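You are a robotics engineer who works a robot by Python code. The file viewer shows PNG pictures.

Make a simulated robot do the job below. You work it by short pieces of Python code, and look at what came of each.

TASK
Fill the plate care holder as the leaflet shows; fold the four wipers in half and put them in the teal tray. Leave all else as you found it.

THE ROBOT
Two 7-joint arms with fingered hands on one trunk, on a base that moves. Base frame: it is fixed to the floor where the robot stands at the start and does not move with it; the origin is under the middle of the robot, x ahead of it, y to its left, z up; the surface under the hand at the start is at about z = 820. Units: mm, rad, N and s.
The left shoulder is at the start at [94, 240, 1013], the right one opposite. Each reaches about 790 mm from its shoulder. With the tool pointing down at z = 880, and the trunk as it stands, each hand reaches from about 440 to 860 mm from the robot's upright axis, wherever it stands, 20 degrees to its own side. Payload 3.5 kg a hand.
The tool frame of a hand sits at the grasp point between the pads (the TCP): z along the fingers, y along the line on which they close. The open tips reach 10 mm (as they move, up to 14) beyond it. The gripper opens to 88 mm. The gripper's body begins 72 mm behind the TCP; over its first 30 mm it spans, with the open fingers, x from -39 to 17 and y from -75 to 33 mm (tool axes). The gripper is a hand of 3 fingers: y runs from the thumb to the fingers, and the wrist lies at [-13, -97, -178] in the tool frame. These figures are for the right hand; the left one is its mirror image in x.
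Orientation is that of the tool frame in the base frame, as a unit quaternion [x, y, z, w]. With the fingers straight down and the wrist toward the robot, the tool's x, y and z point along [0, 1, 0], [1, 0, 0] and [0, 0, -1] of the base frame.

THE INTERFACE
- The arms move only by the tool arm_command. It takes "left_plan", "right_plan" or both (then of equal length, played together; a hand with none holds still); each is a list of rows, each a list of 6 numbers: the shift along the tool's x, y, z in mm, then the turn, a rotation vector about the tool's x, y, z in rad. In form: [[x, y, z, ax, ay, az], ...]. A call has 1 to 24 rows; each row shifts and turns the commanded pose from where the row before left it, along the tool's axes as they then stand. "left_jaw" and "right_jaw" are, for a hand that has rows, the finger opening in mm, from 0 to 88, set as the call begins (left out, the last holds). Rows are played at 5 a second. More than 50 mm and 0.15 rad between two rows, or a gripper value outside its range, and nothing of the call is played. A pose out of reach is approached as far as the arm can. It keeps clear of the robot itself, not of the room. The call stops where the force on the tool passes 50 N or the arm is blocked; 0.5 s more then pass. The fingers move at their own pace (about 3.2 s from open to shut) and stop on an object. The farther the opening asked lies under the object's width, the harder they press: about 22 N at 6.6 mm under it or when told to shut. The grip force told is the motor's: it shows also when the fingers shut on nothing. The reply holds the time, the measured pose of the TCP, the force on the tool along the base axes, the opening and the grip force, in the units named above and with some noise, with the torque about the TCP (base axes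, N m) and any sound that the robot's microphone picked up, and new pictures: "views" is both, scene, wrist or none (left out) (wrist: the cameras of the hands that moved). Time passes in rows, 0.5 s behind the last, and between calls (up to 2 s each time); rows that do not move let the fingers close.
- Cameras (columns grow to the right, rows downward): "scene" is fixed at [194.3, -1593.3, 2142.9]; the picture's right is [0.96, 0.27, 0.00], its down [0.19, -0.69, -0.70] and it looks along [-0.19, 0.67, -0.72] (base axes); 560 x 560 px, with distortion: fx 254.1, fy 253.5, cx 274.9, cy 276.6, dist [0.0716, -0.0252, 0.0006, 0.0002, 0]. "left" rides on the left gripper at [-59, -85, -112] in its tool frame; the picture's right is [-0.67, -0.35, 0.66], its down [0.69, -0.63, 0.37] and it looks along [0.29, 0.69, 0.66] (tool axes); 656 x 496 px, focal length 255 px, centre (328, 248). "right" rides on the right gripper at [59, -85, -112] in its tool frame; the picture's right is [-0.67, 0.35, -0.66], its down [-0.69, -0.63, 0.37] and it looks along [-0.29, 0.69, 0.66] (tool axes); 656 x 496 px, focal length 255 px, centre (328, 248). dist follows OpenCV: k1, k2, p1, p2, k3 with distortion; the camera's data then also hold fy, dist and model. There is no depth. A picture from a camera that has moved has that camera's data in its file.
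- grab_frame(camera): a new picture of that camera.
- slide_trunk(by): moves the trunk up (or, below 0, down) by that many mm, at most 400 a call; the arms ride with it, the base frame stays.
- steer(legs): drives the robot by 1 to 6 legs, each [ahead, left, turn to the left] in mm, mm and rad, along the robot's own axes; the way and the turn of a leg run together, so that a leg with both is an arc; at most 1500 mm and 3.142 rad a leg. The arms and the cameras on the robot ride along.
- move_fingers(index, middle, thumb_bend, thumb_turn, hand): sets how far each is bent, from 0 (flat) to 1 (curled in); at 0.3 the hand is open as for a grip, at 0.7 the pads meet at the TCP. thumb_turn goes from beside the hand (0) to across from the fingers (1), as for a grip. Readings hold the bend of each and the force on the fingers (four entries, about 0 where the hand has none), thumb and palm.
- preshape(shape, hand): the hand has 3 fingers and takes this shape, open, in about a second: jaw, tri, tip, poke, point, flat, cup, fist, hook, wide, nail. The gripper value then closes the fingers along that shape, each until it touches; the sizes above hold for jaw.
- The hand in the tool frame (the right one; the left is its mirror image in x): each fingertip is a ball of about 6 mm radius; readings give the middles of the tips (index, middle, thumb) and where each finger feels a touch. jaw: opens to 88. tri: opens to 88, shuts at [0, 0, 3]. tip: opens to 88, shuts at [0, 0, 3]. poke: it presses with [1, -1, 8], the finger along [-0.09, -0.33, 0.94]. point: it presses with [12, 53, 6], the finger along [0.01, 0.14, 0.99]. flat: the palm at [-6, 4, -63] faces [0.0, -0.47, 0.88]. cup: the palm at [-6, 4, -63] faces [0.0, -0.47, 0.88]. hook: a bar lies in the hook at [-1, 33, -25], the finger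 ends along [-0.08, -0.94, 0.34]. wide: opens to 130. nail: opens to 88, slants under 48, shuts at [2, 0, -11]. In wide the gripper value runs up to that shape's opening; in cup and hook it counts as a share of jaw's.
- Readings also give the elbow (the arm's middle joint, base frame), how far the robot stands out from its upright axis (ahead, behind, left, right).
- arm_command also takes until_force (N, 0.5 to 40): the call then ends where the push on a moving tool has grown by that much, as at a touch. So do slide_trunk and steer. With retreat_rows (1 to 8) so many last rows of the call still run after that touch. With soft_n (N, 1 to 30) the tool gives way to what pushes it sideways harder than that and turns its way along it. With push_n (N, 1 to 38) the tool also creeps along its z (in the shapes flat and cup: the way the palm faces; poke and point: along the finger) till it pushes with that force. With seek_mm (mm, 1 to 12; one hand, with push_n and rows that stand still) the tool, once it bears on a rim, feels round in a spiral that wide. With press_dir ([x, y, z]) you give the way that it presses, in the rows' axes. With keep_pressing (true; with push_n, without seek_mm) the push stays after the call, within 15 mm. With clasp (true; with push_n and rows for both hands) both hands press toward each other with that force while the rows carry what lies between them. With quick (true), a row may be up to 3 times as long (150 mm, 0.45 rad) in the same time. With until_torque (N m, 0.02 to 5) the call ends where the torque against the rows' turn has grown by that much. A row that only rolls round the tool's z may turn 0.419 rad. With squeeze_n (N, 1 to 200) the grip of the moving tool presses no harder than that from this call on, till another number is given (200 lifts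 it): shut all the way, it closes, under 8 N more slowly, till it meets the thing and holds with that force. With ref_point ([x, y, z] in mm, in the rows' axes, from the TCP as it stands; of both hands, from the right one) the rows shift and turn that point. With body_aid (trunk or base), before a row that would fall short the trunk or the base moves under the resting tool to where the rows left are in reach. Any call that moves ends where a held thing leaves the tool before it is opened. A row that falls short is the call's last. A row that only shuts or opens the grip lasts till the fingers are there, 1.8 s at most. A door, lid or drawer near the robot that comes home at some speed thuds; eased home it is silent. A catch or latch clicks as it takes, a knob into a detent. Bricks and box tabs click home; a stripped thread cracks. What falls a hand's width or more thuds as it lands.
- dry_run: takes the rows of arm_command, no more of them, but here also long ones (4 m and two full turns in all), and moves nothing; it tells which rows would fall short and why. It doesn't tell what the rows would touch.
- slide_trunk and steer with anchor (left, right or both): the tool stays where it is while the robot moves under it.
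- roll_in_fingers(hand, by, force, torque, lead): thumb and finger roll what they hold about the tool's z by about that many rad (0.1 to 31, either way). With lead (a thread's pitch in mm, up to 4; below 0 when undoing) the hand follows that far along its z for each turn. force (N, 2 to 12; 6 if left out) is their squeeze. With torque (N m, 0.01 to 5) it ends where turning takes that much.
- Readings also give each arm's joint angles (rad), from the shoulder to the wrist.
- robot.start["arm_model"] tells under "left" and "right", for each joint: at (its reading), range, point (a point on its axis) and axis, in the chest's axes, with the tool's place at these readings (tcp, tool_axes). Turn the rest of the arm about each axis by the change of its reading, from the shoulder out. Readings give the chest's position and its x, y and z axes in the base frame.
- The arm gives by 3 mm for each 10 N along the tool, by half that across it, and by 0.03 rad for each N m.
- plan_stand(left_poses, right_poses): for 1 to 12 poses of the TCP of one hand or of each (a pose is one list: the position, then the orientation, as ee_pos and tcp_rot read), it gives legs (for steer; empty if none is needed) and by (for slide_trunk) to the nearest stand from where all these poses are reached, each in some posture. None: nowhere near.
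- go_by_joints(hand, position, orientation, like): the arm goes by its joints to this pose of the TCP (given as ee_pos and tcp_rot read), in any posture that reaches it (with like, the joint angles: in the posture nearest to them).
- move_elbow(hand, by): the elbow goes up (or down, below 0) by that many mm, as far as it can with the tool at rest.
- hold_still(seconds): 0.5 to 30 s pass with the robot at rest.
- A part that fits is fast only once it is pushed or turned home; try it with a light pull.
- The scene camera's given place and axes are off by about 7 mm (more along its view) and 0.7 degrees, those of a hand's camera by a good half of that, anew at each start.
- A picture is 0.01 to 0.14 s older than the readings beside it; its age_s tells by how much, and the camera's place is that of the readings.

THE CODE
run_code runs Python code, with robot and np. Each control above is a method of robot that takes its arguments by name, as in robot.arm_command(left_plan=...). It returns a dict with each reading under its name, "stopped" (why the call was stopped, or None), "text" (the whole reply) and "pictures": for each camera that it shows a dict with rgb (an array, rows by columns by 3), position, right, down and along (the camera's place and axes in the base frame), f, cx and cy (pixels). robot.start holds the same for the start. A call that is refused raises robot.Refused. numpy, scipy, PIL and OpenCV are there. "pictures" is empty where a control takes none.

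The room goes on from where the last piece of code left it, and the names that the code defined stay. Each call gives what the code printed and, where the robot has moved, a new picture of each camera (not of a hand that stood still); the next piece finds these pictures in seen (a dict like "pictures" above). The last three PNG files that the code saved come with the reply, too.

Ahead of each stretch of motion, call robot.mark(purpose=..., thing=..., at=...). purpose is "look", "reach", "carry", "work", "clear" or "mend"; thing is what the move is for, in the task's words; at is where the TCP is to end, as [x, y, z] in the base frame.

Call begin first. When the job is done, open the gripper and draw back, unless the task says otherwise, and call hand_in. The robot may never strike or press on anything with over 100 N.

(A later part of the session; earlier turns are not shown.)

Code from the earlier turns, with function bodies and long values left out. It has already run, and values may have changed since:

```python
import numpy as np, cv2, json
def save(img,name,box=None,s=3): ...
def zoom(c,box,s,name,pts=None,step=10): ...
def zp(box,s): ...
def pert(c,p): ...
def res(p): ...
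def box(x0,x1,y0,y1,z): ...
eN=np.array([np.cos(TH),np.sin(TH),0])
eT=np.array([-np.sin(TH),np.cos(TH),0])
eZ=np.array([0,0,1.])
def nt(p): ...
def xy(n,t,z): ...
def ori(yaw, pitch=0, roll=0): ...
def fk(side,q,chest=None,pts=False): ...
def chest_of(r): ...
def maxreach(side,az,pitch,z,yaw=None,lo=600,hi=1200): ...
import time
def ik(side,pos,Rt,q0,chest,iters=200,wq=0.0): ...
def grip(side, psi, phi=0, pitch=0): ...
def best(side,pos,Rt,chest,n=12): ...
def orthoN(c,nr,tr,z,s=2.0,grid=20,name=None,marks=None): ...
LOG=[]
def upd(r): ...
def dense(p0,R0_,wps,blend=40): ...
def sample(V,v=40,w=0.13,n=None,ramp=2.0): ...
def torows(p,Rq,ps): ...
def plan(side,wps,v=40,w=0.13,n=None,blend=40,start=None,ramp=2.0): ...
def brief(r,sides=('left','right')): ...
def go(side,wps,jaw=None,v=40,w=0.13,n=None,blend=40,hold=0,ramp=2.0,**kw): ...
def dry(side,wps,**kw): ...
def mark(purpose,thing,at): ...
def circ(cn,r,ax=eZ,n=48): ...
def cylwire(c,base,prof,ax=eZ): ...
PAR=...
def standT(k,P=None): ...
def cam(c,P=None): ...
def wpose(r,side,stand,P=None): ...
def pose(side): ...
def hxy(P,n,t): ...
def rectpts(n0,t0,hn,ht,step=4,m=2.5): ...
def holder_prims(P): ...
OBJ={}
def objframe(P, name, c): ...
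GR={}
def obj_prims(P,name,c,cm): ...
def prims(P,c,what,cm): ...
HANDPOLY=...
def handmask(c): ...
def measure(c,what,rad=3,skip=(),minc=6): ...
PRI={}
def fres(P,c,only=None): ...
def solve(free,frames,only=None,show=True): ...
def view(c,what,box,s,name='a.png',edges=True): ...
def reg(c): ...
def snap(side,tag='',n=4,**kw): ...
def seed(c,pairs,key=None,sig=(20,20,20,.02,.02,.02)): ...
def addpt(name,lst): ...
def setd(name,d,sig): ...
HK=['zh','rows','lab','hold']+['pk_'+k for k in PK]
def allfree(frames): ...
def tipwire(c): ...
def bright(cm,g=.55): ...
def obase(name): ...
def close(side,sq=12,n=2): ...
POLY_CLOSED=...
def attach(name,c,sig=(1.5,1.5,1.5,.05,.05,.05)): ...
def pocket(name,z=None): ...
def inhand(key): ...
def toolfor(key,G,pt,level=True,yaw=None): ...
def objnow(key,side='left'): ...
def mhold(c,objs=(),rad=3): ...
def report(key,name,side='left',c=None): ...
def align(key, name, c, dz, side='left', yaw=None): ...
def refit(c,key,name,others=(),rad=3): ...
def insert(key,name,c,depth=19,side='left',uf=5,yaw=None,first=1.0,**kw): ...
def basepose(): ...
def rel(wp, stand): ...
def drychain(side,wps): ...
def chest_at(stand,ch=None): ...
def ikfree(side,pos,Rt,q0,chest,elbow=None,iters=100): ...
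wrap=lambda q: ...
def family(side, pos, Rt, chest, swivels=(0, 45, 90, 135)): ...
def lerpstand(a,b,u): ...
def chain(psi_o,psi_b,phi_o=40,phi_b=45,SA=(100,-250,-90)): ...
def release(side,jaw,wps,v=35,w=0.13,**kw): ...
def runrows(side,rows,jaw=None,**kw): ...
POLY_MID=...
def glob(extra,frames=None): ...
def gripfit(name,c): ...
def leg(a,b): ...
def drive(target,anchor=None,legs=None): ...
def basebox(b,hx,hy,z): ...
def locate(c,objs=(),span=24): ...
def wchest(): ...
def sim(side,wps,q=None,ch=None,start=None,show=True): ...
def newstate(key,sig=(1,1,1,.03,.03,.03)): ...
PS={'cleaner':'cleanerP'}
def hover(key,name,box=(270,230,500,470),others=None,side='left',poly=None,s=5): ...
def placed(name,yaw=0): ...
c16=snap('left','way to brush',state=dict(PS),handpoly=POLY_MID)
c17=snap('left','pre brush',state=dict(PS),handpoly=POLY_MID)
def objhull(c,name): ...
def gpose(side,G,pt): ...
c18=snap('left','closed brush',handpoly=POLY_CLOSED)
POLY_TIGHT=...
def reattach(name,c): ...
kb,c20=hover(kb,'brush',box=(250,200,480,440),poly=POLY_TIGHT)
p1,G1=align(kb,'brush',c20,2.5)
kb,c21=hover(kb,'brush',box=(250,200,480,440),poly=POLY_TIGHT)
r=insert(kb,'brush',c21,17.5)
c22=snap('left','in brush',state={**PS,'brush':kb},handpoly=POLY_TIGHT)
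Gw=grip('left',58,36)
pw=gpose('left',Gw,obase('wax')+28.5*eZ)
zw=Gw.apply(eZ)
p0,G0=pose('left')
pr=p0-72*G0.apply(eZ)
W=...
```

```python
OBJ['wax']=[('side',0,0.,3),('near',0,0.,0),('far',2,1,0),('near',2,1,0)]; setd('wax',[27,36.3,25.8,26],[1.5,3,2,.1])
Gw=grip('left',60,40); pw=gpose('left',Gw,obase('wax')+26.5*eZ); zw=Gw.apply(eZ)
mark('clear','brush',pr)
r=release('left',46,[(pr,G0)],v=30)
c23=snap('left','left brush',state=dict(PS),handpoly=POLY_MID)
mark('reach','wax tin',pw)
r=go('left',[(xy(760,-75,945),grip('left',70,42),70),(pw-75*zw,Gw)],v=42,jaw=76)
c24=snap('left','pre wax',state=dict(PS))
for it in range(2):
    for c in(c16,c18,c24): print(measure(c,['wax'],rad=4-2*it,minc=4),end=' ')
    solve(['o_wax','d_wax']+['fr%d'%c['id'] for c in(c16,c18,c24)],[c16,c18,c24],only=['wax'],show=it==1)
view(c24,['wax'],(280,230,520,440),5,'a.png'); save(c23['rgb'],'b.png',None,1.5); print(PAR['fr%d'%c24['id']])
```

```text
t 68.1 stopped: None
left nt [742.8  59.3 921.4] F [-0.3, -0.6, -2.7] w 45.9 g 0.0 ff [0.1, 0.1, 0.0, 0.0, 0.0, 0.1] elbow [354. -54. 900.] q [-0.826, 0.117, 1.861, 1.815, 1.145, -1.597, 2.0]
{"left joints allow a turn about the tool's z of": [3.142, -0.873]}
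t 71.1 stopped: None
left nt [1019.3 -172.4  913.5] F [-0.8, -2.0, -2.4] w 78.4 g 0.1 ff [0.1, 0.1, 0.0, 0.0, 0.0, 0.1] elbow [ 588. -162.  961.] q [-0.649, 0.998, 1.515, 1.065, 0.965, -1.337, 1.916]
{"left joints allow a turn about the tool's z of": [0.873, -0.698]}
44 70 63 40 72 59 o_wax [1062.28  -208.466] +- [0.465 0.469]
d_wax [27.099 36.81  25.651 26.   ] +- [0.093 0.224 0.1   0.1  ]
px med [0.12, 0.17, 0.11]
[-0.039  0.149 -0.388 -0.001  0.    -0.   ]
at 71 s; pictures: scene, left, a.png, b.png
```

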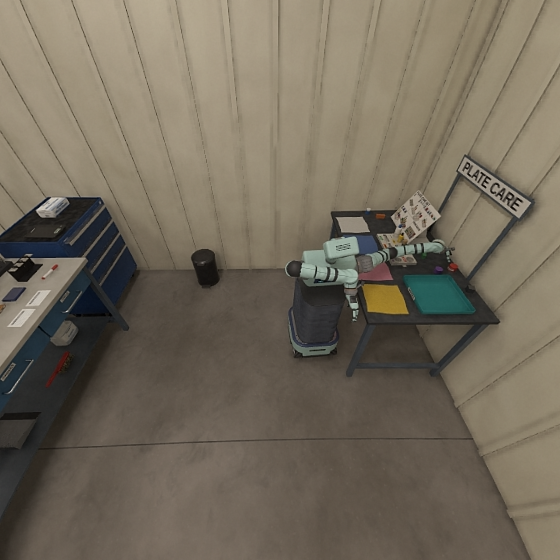

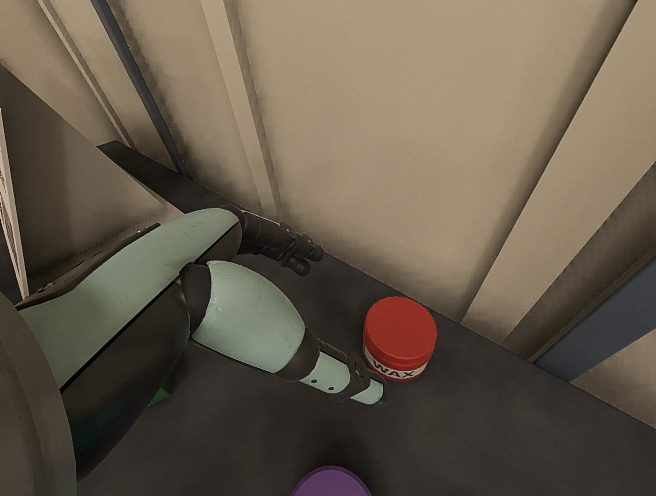

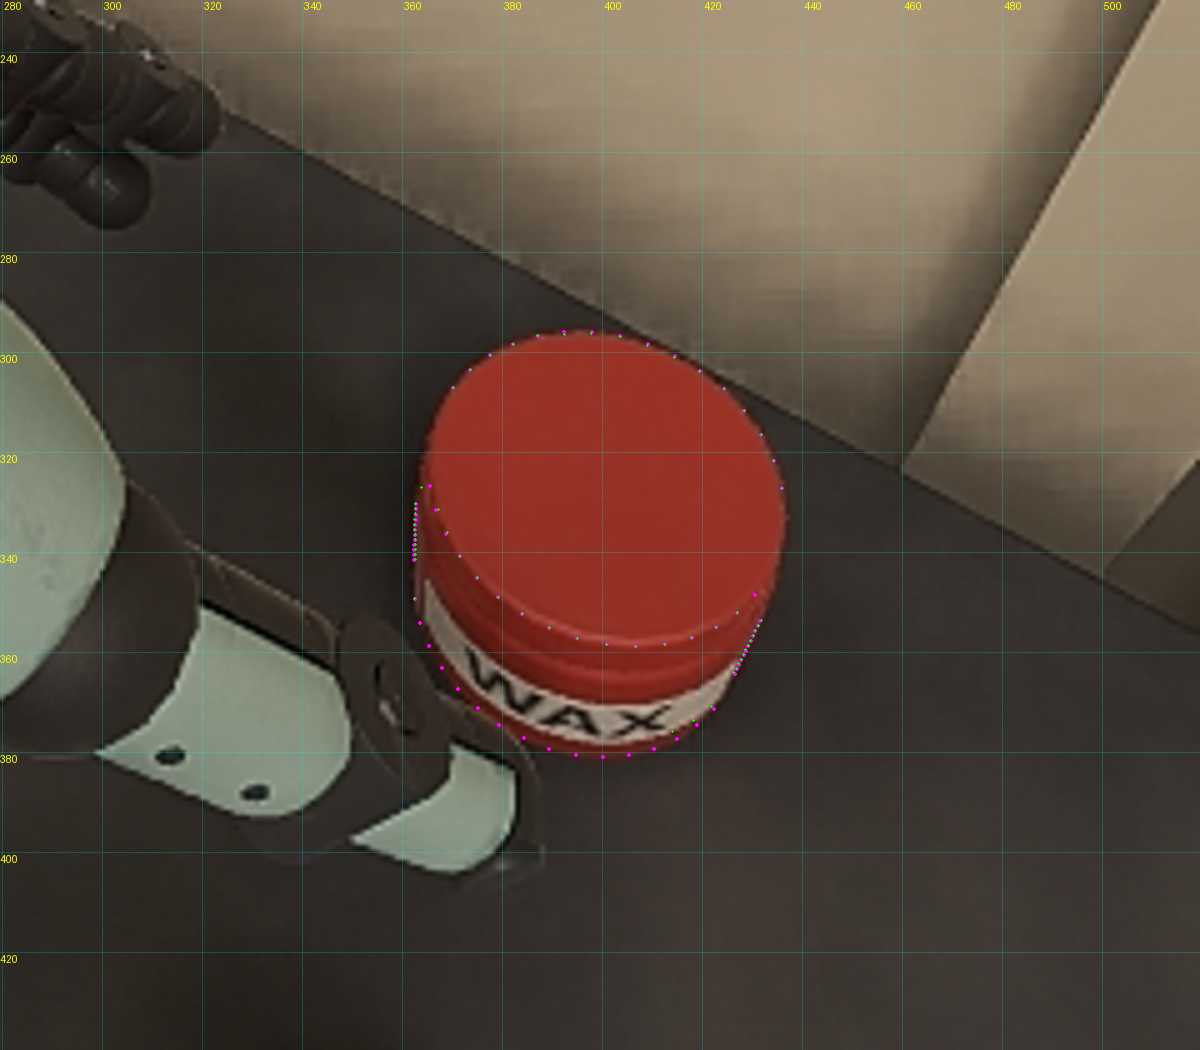

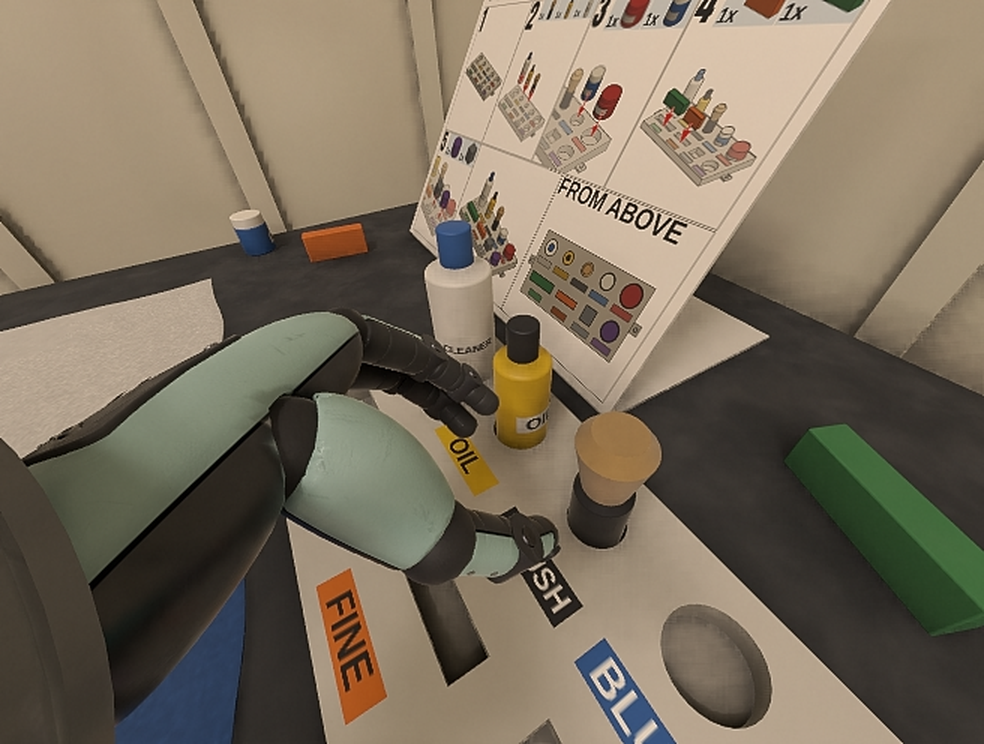

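```python
def gpose(side,G,pt): return np.asarray(pt)-G.apply([0.8 if side=='left' else -0.8,-1.3,3.3])
pw=gpose('left',Gw,obase('wax')+26.5*eZ)
r=go('left',[(pw,Gw)],v=25,jaw=72)
r=close('left',12,3)
c25=snap('left','closed wax',handpoly=POLY_CLOSED)
view(c25,['wax'],(250,200,450,420),5,'a.png')
```

```text
t 72.7 stopped: None
left nt [1061.1 -194.6  854.7] F [-0.7, -1.6, -1.9] w 70.6 g 0.1 ff [0.1, 0.1, 0.0, 0.1, 0.0, 0.1] elbow [ 618. -213.  957.] q [-0.483, 1.141, 1.335, 0.716, 0.841, -1.07, 1.813]
{"left joints allow a turn about the tool's z of": [0.698, -0.349]}
t 74.6 stopped: None
left nt [1061.2 -194.9  854.7] F [-0.6, -2.0, -1.9] w 44.0 g 11.7 ff [8.0, 3.9, 0.1, 0.0, 11.9, 0.0] elbow [ 618. -213.  957.] q [-0.483, 1.141, 1.337, 0.716, 0.841, -1.07, 1.815]
{'left_mean force': [-0.65, -1.7, -1.8], 'left_touch': [[-4.7, 24.8, 3.4], [7.7, 23.6, 4.3], [-1.5, -27.5, 2.9]], 'right_mean force': [0.19, -0.27, 1.13], "left joints allow a turn about the tool's z of": [0.698, -0.349]}
[[-5.1, 28.0, 2.6], [9.9, 26.2, 2.9], [0.0, -30.4, 2.1]]
at 75 s; pictures: scene, left, a.png
```

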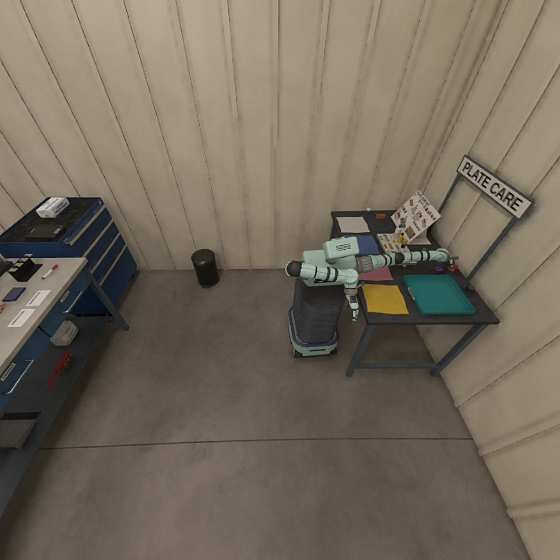

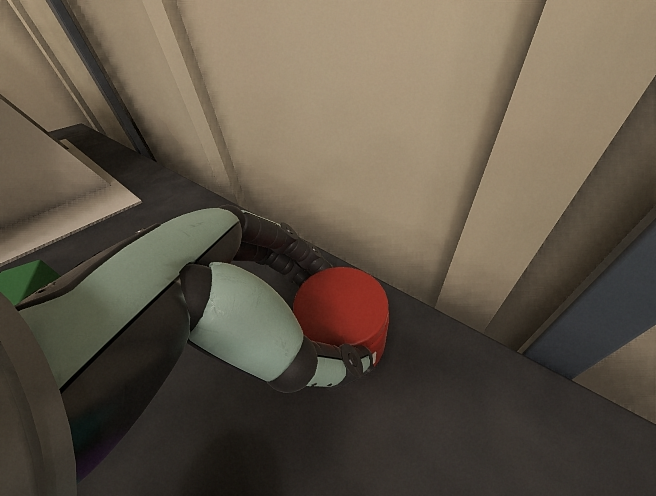

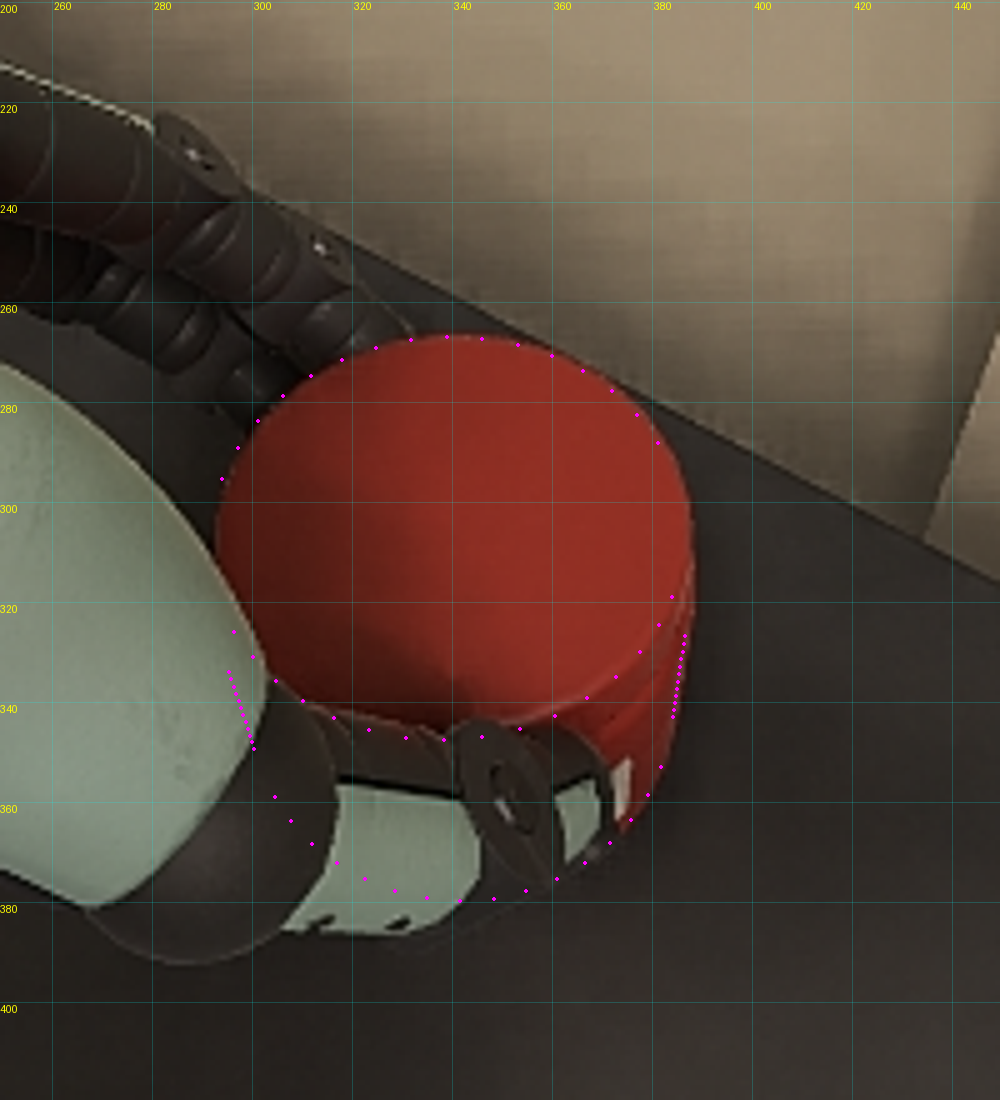

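```python
POLY_WIDE=np.array([(0,290),(60,250),(150,218),(215,200),(250,205),(300,222),(318,250),(290,290),(290,312),(304,338),(350,341),(370,346),(374,364),(362,380),(338,392),(290,398),(190,350),(80,496),(0,496)],np.int32)
c25['handpoly']=POLY_WIDE
kw=gripfit('wax',c25)
p0,G0=pose('left'); Gwp=grip('left',62,40)
ph,Gh=toolfor(kw,Gwp,pocket('wax',7))
W=[(p0+62*eZ-15*eN,G0,45),(ph+32*eZ+20*eN-8*eT,Gh,30),(ph,Gh)]
sim('left',W+[(ph-22*eZ,Gh)])
mark('carry','wax tin',toolfor(kw,Gwp,pocket('wax',-15))[0])
r=go('left',W,v=36)
kw,c26=hover(kw,'wax',box=(250,220,480,450),poly=POLY_WIDE)
```

```text
moved [ 0.676 -0.345]
sim [1047. -206.  917.] err 0.2 q [-0.6   1.13  1.48  0.88  0.93 -1.28  1.88] elbow [ 613. -199.  976.] lowest 961
sim [ 815. -112.  914.] err 0.0 q [-0.77  0.32  1.71  1.98  1.21 -1.71  2.11] elbow [422. -67. 898.] lowest 898
sim [ 795. -104.  882.] err 0.2 q [-0.72  0.21  1.69  2.03  1.14 -1.65  2.04] elbow [394. -73. 873.] lowest 873
sim [ 795. -104.  860.] err 0.0 q [-0.67  0.18  1.66  2.03  1.08 -1.6   2.01] elbow [388. -80. 858.] lowest 858
t 77.6 stopped: stopped in row 12 (left hand): the arm was blocked (forearm on something outside); the commanded pose is now the measured one
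left nt [797.7 -97.  891.5] F [-1.1, -1.9, -3.6] w 44.0 g 12.2 ff [7.5, 3.9, 0.0, 0.0, 11.5, 0.0] elbow [395. -66. 883.] q [-0.747, 0.229, 1.674, 2.019, 1.147, -1.627, 2.061]
{'left_touch': [[-5.2, 23.3, 3.0], [9.4, 23.2, 3.7], [-0.5, -27.4, 3.9]], "left joints allow a turn about the tool's z of": [1.047, -0.698], 'the left forearm leant on something, up to 62 N': '', 'hardest press of base, trunk or arm so far': '47 N', 'stops so far': 1, 'stopped in row 12 (left hand)': 'the arm was blocked (forearm on something outside); the commanded pose is now the measured one'}
(34, 87) inhand [17.533 -0.626 23.515  0.015 -0.001 -0.   ] fr [-0.407 -0.726  0.27   0.001 -0.001 -0.001]
bottom-pocket (n,t,z) [ 5.13  0.25 16.45] axis [-0.011 -0.021  1.   ] yaw 1.9 holder yaw -0.35
at 78 s; hardest press of base, trunk or arm so far: 47 N; pictures: scene, left, a.png
```

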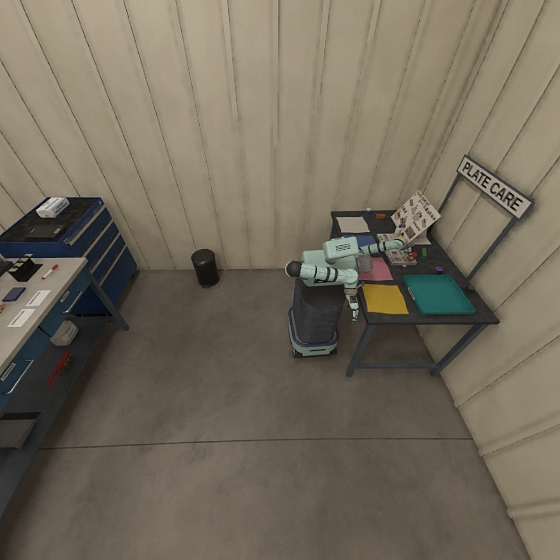

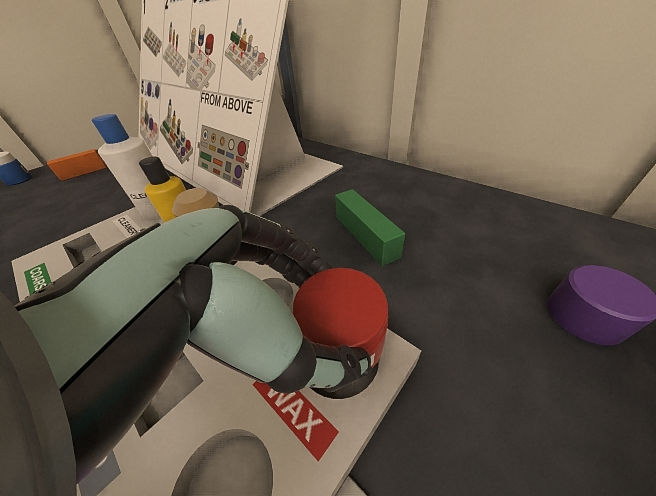

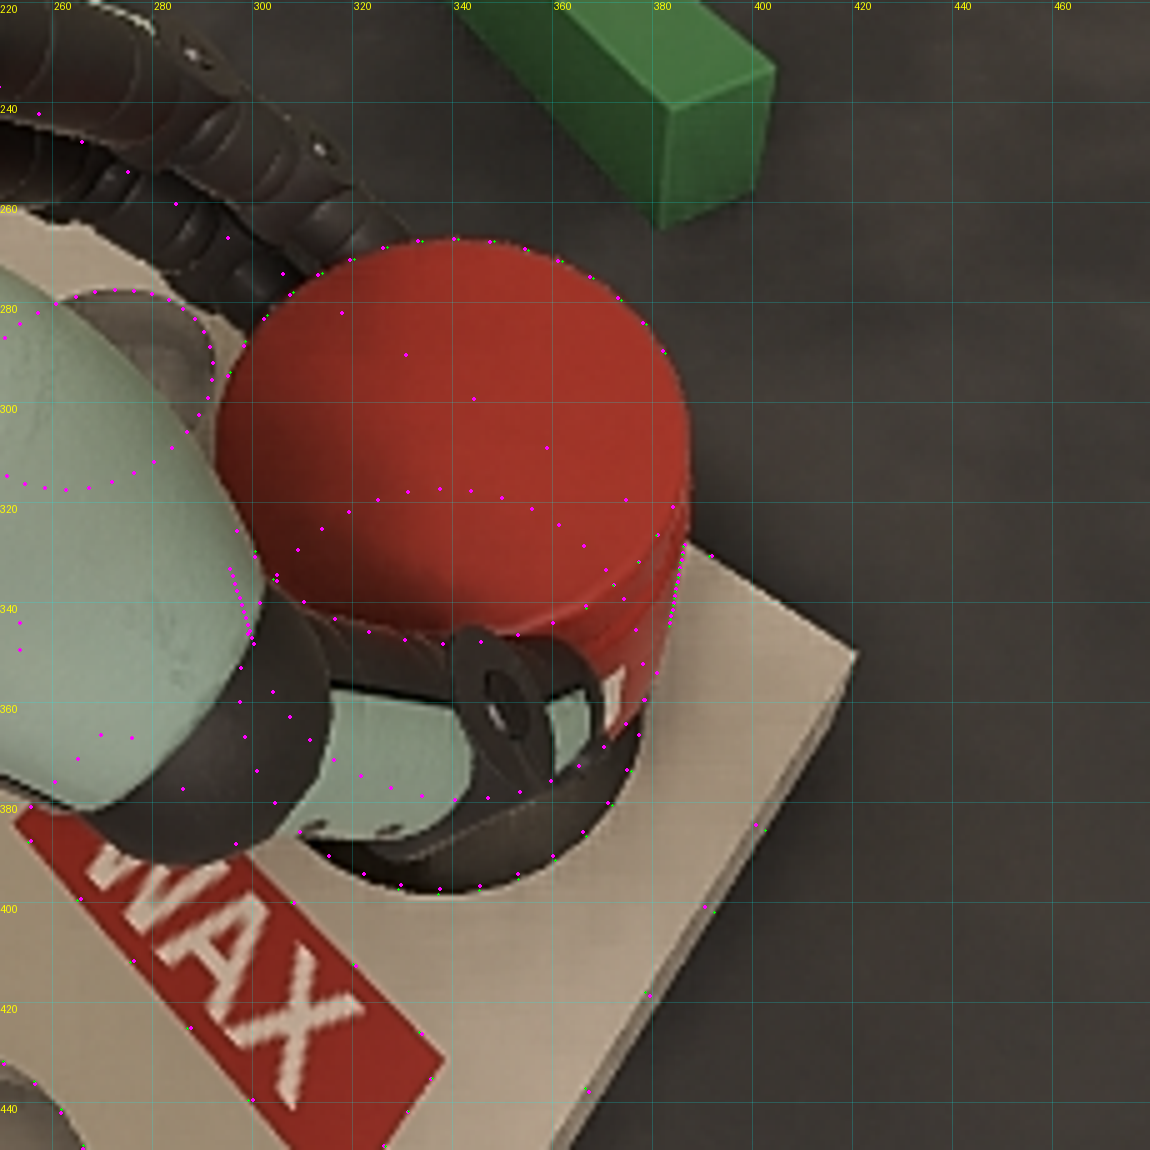

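```python
print(r['text'][-700:])
mark('mend','wax tin',pose('left')[0])
r=upd(robot.move_elbow(hand='left',by=100)); brief(r,('left',))
kw,c27=hover(kw,'wax',box=(250,220,480,450),poly=POLY_WIDE)
p1,G1=align(kw,'wax',c27,2.5)
_=sim('left',[(p1,G1),(p1-18*eZ,G1)])
```

```text
.4], [-0.2, -50.2, 1.2]]
right_joint angles: [2.623, 0.789, -1.644, 1.857, -1.967, 1.611, -2.012]
right_elbow: [47.0, -636.0, 1246.0]
left joints allow a turn about the tool's z of: [1.047, -0.698]
the left forearm leant on something, up to 62 N
trunk travel left (down, up): [-108.0, 346.0]
robot x, y, heading: [173.5, -223.2, -1.186]
stands out: [550.0, 260.0, 740.0, 320.0]
chest position: [197.5, -282.9, 1018.3]
chest axes: [[0.352, -0.8824, -0.3122], [0.9287, 0.3709, -0.0011], [0.1168, -0.2895, 0.95]]
hardest press of base, trunk or arm so far: 47 N
stops so far: 1
stopped in row 12 (left hand): the arm was blocked (forearm on something outside); the commanded pose is now the measured one
t 78.7 stopped: None
left nt [798.3 -97.4 890.9] F [0.0, -2.1, -3.4] w 44.0 g 12.5 ff [7.3, 3.7, 0.1, 0.0, 11.0, 0.1] elbow [371. -32. 986.] q [-1.122, 0.25, 1.367, 2.019, 1.124, -1.279, 2.265]
{'left_touch': [[-5.2, 25.0, 3.0], [7.9, 23.2, 4.0], [-1.4, -27.1, 3.3]], 'the left forearm leant on something, up to 10 N': '', 'hardest press of base, trunk or arm so far': '47 N', 'stops so far': 1}
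(35, 90) inhand [17.173 -0.384 23.898  0.004  0.004  0.   ] fr [-0.658 -0.766  0.515  0.001 -0.001 -0.001]
bottom-pocket (n,t,z) [ 6.27 -0.28 15.8 ] axis [-0.006 -0.007  1.   ] yaw 1.72 holder yaw -0.35
bottom-pocket (n,t,z) [ 6.27 -0.28 15.8 ] axis [-0.006 -0.007  1.   ] yaw 1.72 holder yaw -0.35
sim [ 794. -105.  878.] err 0.1 q [-1.1   0.22  1.35  2.03  1.1  -1.27  2.26] elbow [368. -34. 977.] lowest 977
sim [ 794. -105.  860.] err 0.2 q [-1.07  0.21  1.32  2.03  1.04 -1.26  2.25] elbow [367. -36. 964.] lowest 964
at 79 s; hardest press of base, trunk or arm so far: 47 N; pictures: scene, a.png
```

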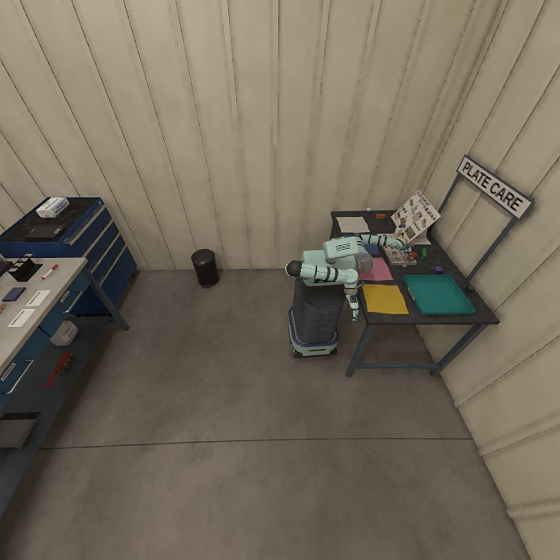

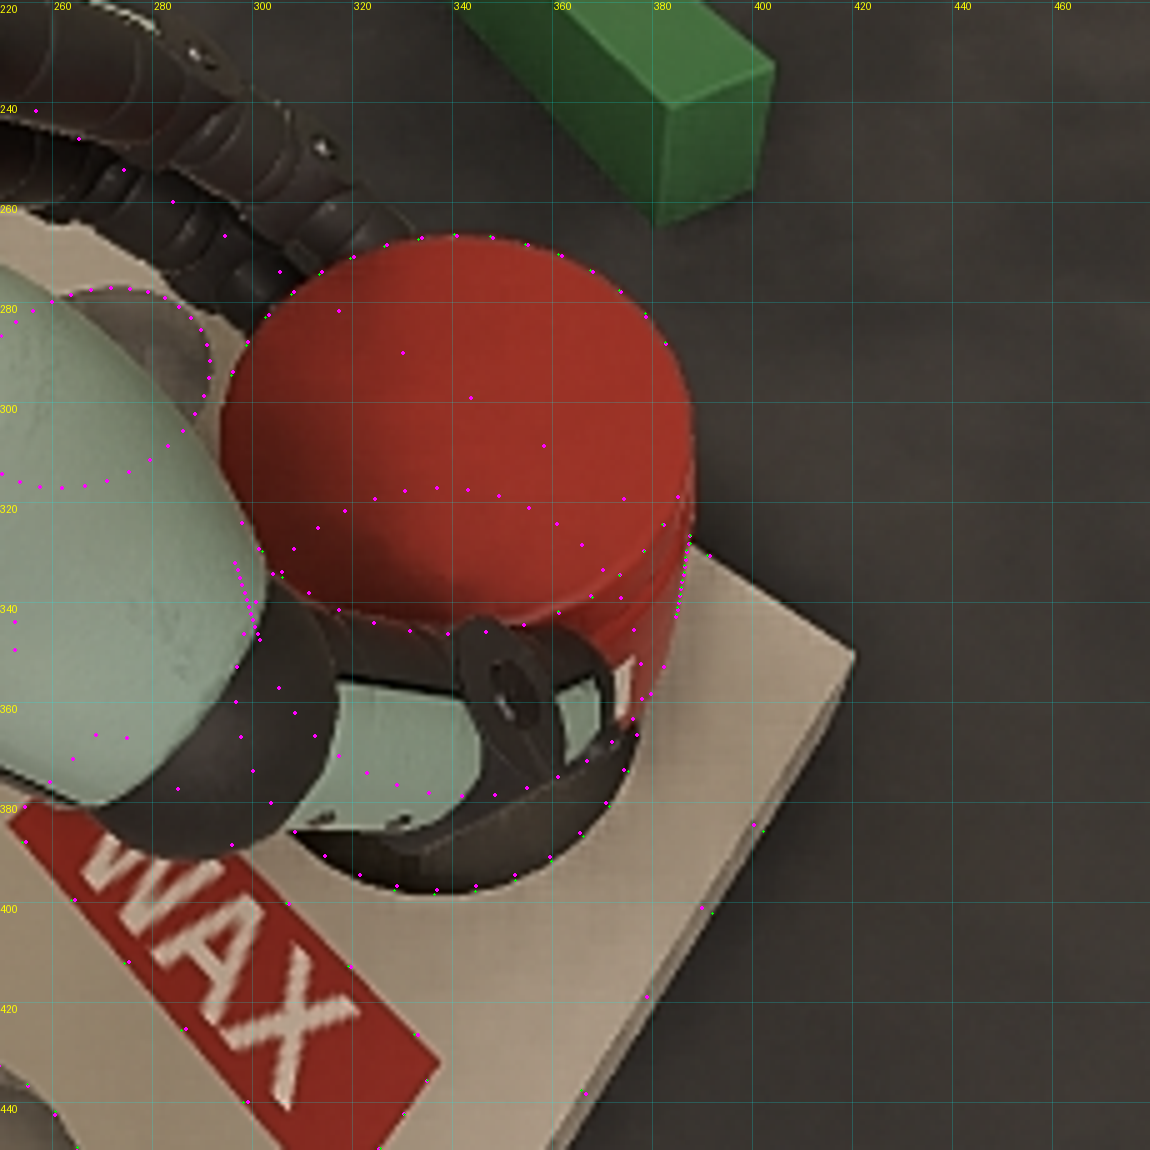

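```python
t0=time.time()
fr=[c for c in LOG if c.get('E') and 'holder' in c.get('what',[])]
solve(['he_left','he_right']+HK+[k for k in PAR if k[:2]=='p_']+['fr%d'%c['id'] for c in fr]+['st1','st2'],fr,only=['holder','pts'],show=False)
for k in ['he_left','he_right','st2']+HK: print(k,PAR[k])
print(time.time()-t0,[PAR['fr%d'%c['id']][:3].round(1) for c in fr])
refit(c27,kw,'wax',list(PS))
p1,G1=align(kw,'wax',c27,2.5)
mark('carry','wax tin',p1-17*eZ)
r=go('left',[(p1,G1)],n=3)
kw,c28=hover(kw,'wax',box=(250,220,480,450),poly=POLY_WIDE)
```

```text
he_left [ 2.02  -4.806  5.969  0.009  0.004  0.006]
he_right [-0.475  3.033 -1.983  0.005 -0.    -0.001]
st2 [ 4.647 -6.053  0.078 -0.    -0.    -0.011]
zh [843.983]
rows [797.798 707.818 755.875 666.815  -0.007]
lab [ 8.422 28.895]
hold [ 650.466  834.924 -149.308  231.075]
pk_cleaner [191.048  22.816]
pk_oil [116.018  17.854]
pk_brush [41.03  15.858]
pk_blue [-30.955  20.849]
pk_wax [-107.227   27.699]
pk_puck [-107.104   25.313]
pk_coarse [166.03   13.436  50.937]
pk_fine [55.989  9.93  38.405]
pk_lap [-31.031  19.902  20.007]
97.6808249950409 [array([-0. , -0. ,  0.1]), array([-0. ,  0.1, -0.1]), array([-0.1,  0. ,  0. ]), array([-0.1, -0.1,  0.1]), array([-0.1,  0. , -0.1]), array([-0.,  0., -0.]), array([ 0.1, -0. ,  0.1]), array([ 0. ,  0.1, -0. ]), array([ 0.2, -0.1, -0. ]), array([0., 0., 0.]), array([ 0.1,  0.1, -0.1]), array([-0. ,  0.1,  0. ]), array([-0.1, -0. , -0. ]), array([-0.1, -0.1,  0. ]), array([-0.1, -0.1, -0. ]), array([ 0.2, -0.1, -0.1]), array([-0. , -0.1,  0.1])]
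(36, 90) inhand [16.794 -1.61  25.543  0.005  0.014  0.   ] fr [-0.069 -0.157  0.11   0.     0.    -0.001]
bottom-pocket (n,t,z) [ 5.9  -0.34 16.66] axis [ 0.005 -0.008  1.   ] yaw 1.79 holder yaw -0.43
t 79.8 stopped: None
left nt [791.5 -96.1 877.3] F [-0.2, -0.8, -2.6] w 43.9 g 12.2 ff [7.6, 4.1, 0.0, 0.1, 11.6, 0.1] elbow [365. -38. 947.] q [-1.002, 0.192, 1.422, 2.04, 1.089, -1.34, 2.203]
{'left_touch': [[-4.8, 25.2, 2.3], [8.3, 22.2, 4.3], [-0.1, -26.9, 3.5]], "left joints allow a turn about the tool's z of": [0.873, -0.698], 'hardest press of base, trunk or arm so far': '47 N', 'stops so far': 1}
(35, 87) inhand [16.397 -1.873 25.769 -0.001 -0.002  0.   ] fr [ 0.195 -0.079 -0.014 -0.     0.    -0.   ]
bottom-pocket (n,t,z) [-0.43  0.36  3.18] axis [-0.019  0.005  1.   ] yaw 1.96 holder yaw -0.43
at 80 s; hardest press of base, trunk or arm so far: 47 N; pictures: scene, left, a.png
```

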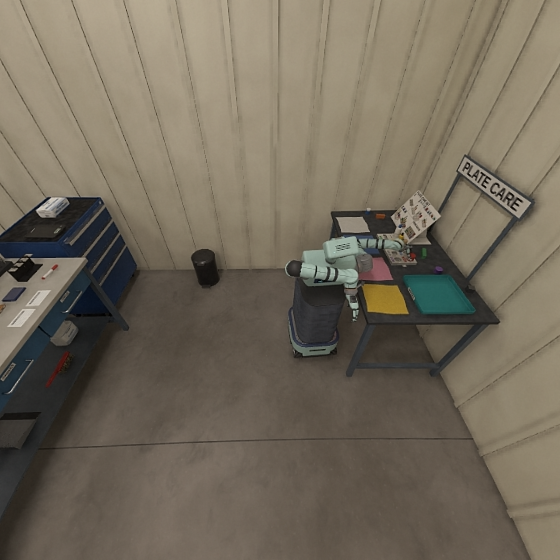

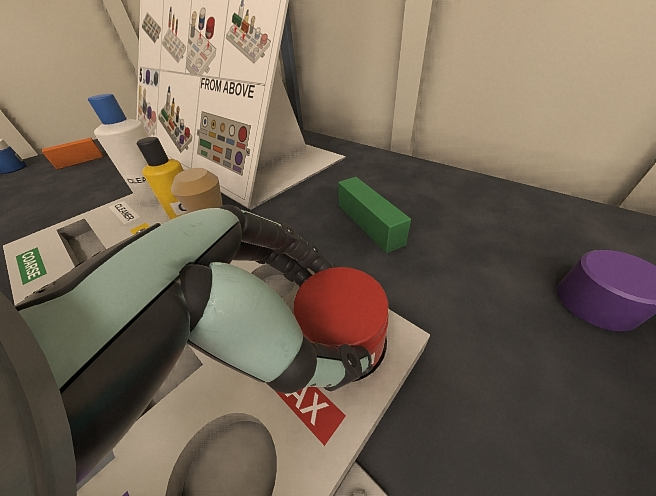

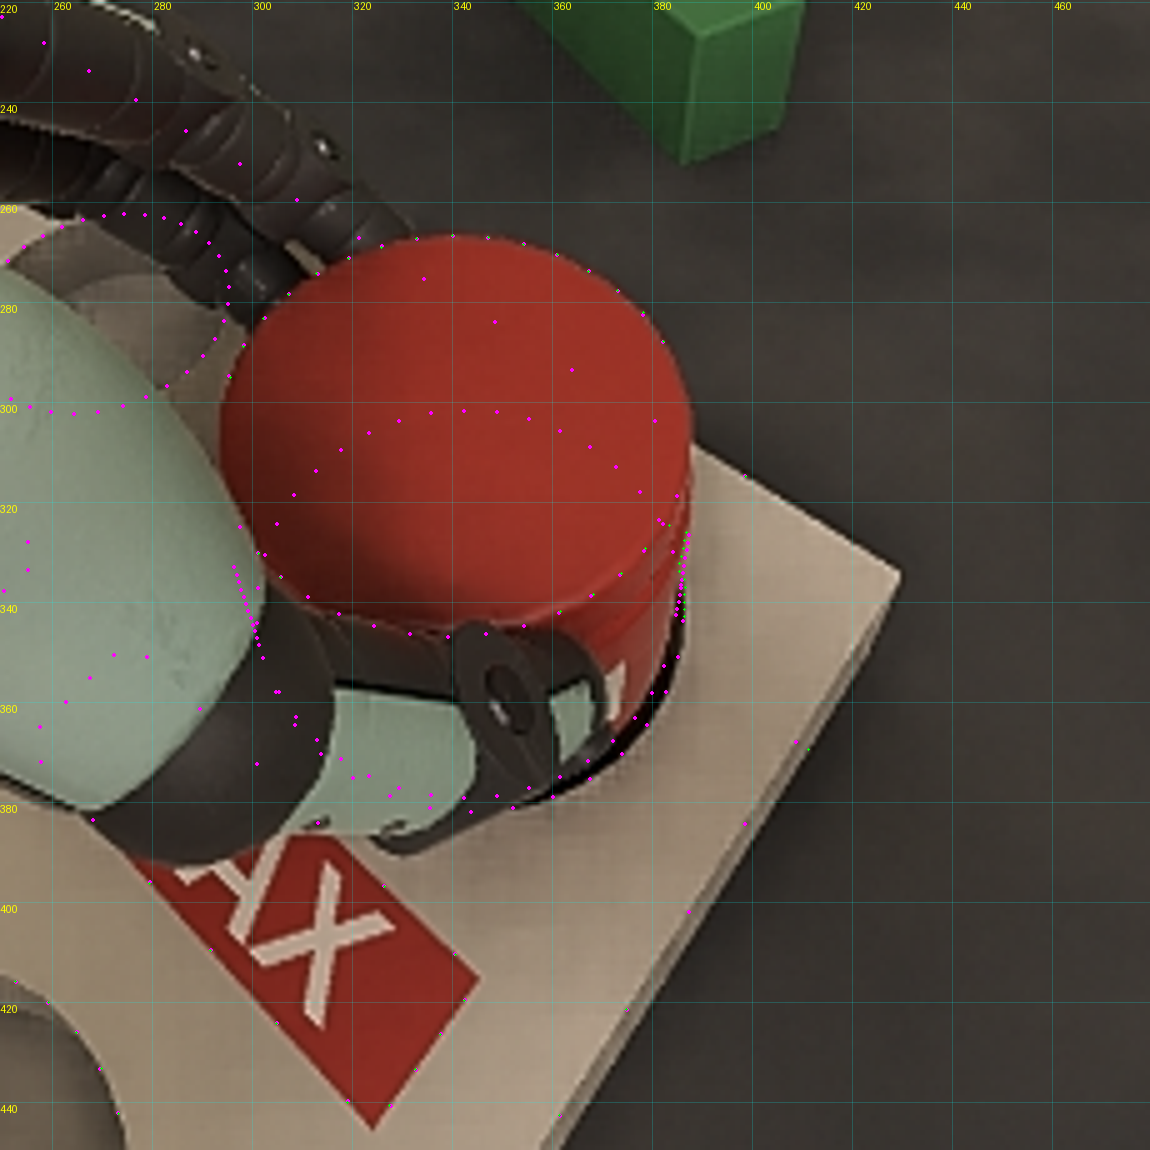

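```python
fo=[c for c in LOG if c.get('E') and c['stand']==0 and not any('@' in v for v in c.get('state',{}).values())]
solve(['zt','o_cleaner','d_cleaner','o_oil','d_oil','o_oilG','o_blue','d_blue','o_fine','d_fine'],fo,only=['cleaner','oil','blue','fine'])
ff=[c16,c17,c18,c24,c25]
for c in ff: PAR['fr%d'%c['id']]=np.zeros(6)
solve(['o_wax','o_waxG','d_wax','o_lap','d_lap','o_brush','o_brushG','d_brush']+['fr%d'%c['id'] for c in ff],ff,only=['wax','lap','brush'])
k0=reattach('wax',c25); print(PAR['o_'+k0])
k27=c27['state']['wax']; GR[k27]=GR[k0]; PAR['o_'+k27]=PAR['o_'+k0].copy(); PRI['o_'+k27]=(PAR['o_'+k0].copy(),np.array([.7,.7,.7,.03,.03,.03]))
refit(c27,k27,'wax',list(PS))
kw=newstate(k27,(.2,.2,.2,.004,.004,.004)); c28['state']['wax']=kw
measure(c28,['wax'],rad=2,skip=('side',)); mhold(c28,list(PS)+['wax']); solve(['o_'+kw,'fr%d'%c28['id']],[c28],show=False); print(PAR['o_'+kw]); report(kw,'wax',c=c28)
view(c28,['wax','holder'],(280,250,420,400),8,'a.png')
```

```text
zt [824.009] +- [0.25]
o_cleaner [687.435 357.736] +- [0.093 0.077]
d_cleaner [ 22.11   97.     10.884 103.136 124.961] +- [0.075 0.1   0.054 0.336 0.306]
o_oil [781.835 572.788] +- [0.108 0.107]
d_oil [17.009 70.     8.776 77.48  97.137] +- [0.074 0.1   0.047 0.281 0.266]
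o_oilG [781.323 570.77 ] +- [0.076 0.127]
o_blue [678.065 595.859] +- [0.137 0.198]
d_blue [20.039 46.867 18.795 34.648] +- [0.171 0.509 0.229 0.474]
o_fine [768.468 512.761  -0.162] +- [0.124 0.077 0.002]
d_fine [37.107  8.878 32.02 ] +- [0.097 0.079 0.417]
px med [0.1, 0.11, 0.1, 0.14, 0.12]
o_wax [1063.823 -208.071] +- [0.422 0.414]
o_waxG [1064.449 -208.406] +- [0.622 0.576]
d_wax [27.173 37.006 25.725 26.   ] +- [0.088 0.215 0.085 0.1  ]
o_lap [1068.962 -420.48    -0.322] +- [0.513 0.374 0.006]
d_lap [18.874 18.803 35.912] +- [0.138 0.118 0.308]
o_brush [1063.59  -499.092] +- [0.493 0.395]
o_brushG [1063.035 -499.786] +- [0.453 0.416]
d_brush [14.433 40.    11.808 48.375 17.957 78.384 11.992 86.423] +- [0.075 0.1   0.187 0.354 0.166 0.288 0.068 0.187]
px med [0.11, 0.14, 0.19, 0.11, 0.14]
[16.826 -1.313 26.188  0.     0.     0.   ]
(38, 90) inhand [16.928 -1.232 26.26   0.003  0.    -0.   ] fr [-0.039 -0.157  0.131  0.     0.    -0.   ]
[16.895 -1.3   26.332  0.005  0.001 -0.   ]
bottom-pocket (n,t,z) [-0.17  0.87  2.44] axis [-0.016 -0.001  1.   ] yaw 1.89 holder yaw -0.43
at 80 s; hardest press of base, trunk or arm so far: 47 N; pictures: a.png
```

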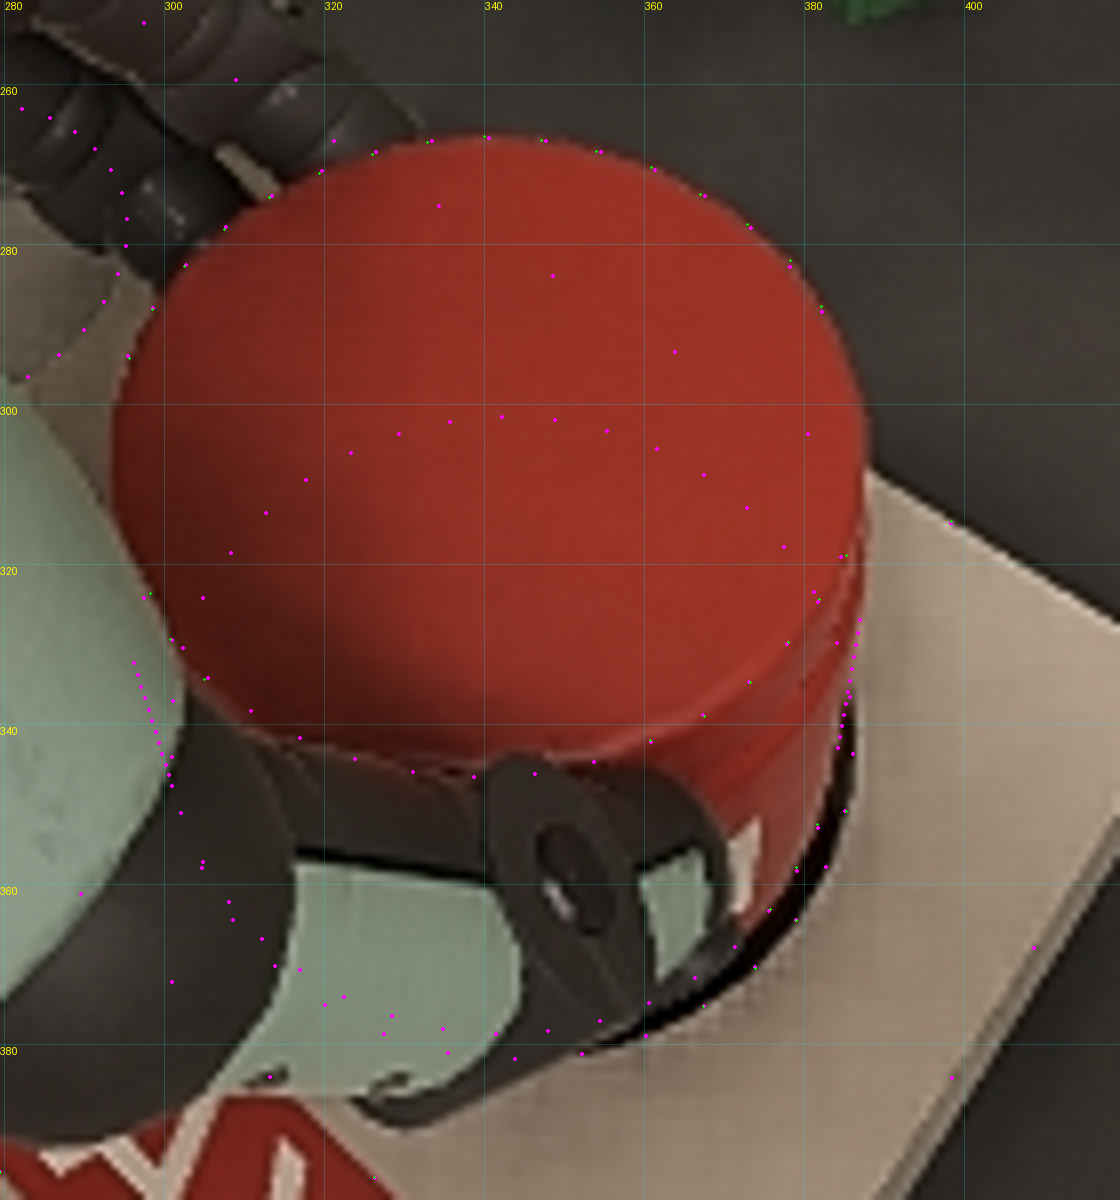

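```python
r=insert(kw,'wax',c28,16.2)
c29=snap('left','in wax',state={**PS,'wax':kw},handpoly=POLY_WIDE)
view(c29,['wax','holder'],(280,250,420,400),7,'a.png')
```

```text
bottom-pocket (n,t,z) [-0.17  0.87  2.44] axis [-0.016 -0.001  1.   ] yaw 1.89 holder yaw -0.43
t 81.3 stopped: None
left nt [791.7 -96.8 860.3] F [-0.4, -1.1, 0.1] w 43.9 g 12.1 ff [7.9, 3.4, 0.1, 0.1, 11.2, 0.1] elbow [371. -52. 907.] q [-0.866, 0.173, 1.492, 2.03, 1.072, -1.431, 2.126]
{'left_touch': [[-6.2, 25.0, 3.8], [8.0, 23.0, 3.6], [-1.4, -27.2, 2.8]], "left joints allow a turn about the tool's z of": [0.873, -0.698], 'hardest press of base, trunk or arm so far': '47 N', 'stops so far': 1}
depth reached -14.6
at 81 s; hardest press of base, trunk or arm so far: 47 N; pictures: scene, left, a.png
```

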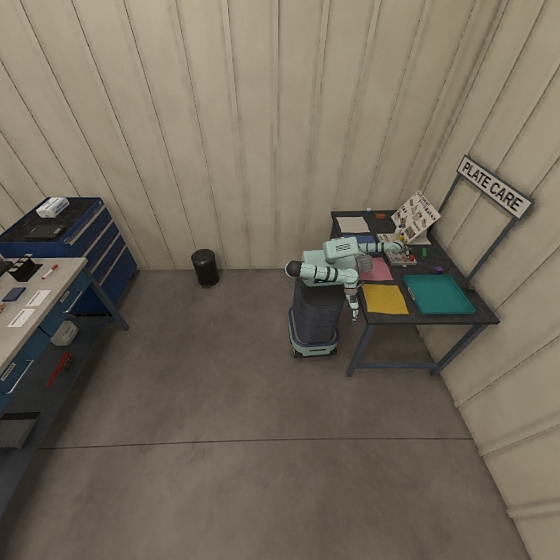

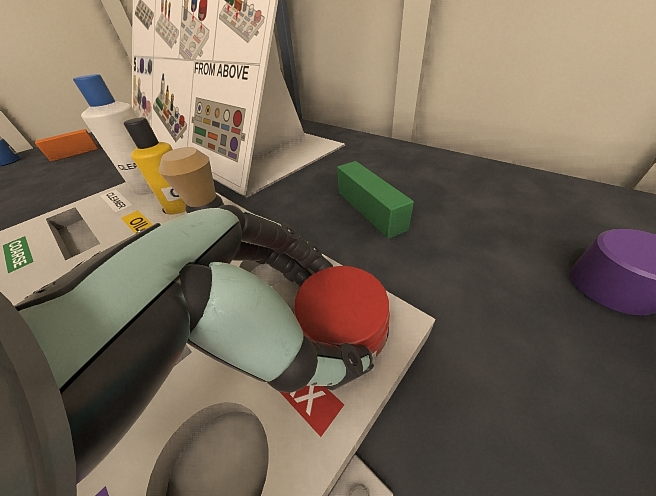

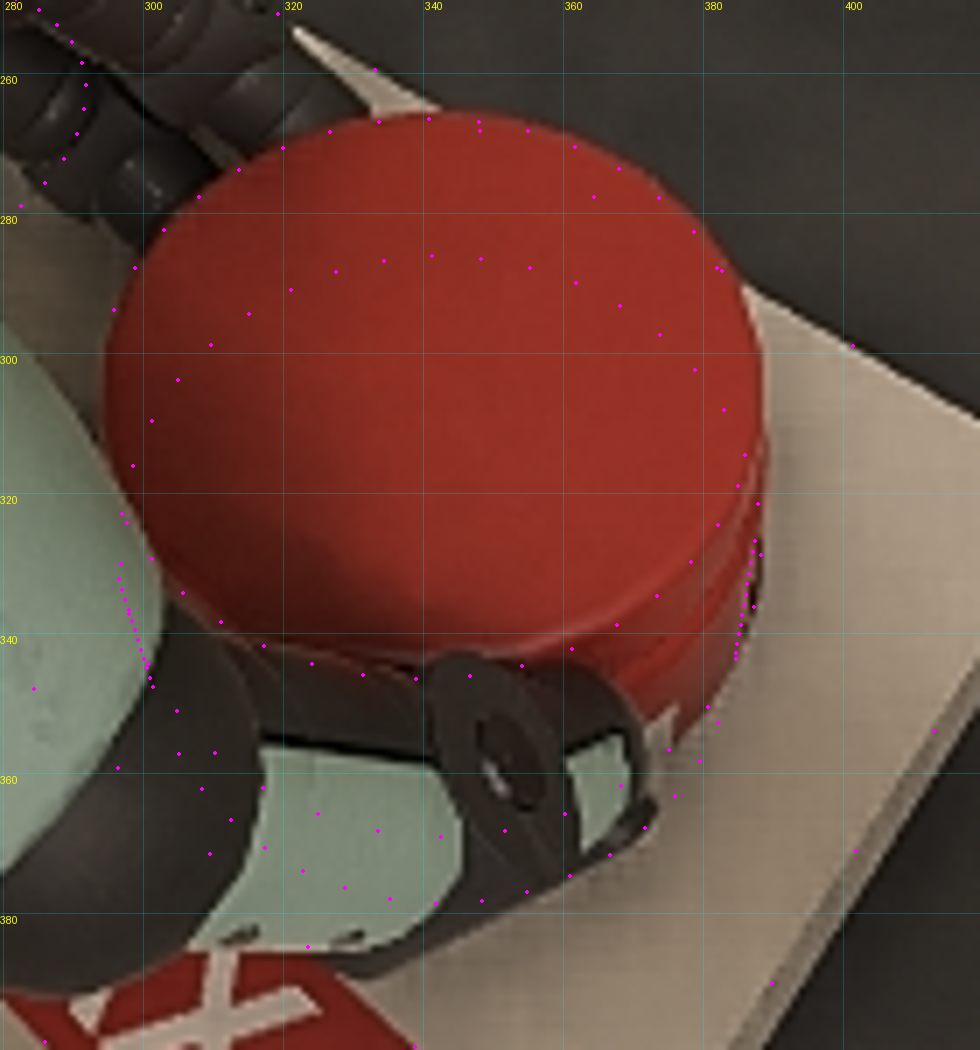

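```python
placed('wax')
p0,G0=pose('left'); pr=p0+85*eZ-12*eN
q=sim('left',[(pr,G0)])
mark('clear','wax tin',pr)
r=release('left',68,[(pr,G0)],v=30)
c30=snap('left','left wax',state=dict(PS),handpoly=HANDPOLY)
save(c30['rgb'],'a.png',None,2)
qr=np.array(robot.start['right_joint angles'])
pr_,Rr=fk('right',qr)
import itertools
for sg in itertools.product((1,-1),repeat=5):
    ql=qr*np.r_[1,1,sg[0],1,sg[1:4]]
    pl,Rl=fk('left',ql)
    if np.linalg.norm(pl-pr_*[1,-1,1])<15 and sg[4]==1: print(sg,ql,pl,pr_)
```

```text
sim [ 781. -104.  945.] err 0.0 q [-1.05  0.24  1.61  2.06  1.33 -1.55  2.21] elbow [374. -36. 971.] lowest 915
t 83.8 stopped: None
left nt [780.6 -96.5 943.6] F [0.5, -1.0, -2.4] w 69.4 g 0.0 ff [0.0, 0.1, 0.0, 0.1, 0.1, 0.0] elbow [392. -49. 923.] q [-0.874, 0.255, 1.751, 2.056, 1.342, -1.735, 2.147]
{"left joints allow a turn about the tool's z of": [2.967, -0.698], 'hardest press of base, trunk or arm so far': '47 N', 'stops so far': 1}
(1, 1, 1, 1, 1) [ 2.616  0.791 -1.646  1.866 -1.972  1.606 -2.004] [395.003 -24.405 139.642] [394.904  21.214 139.744]
at 84 s; hardest press of base, trunk or arm so far: 47 N; pictures: scene, left, a.png
```

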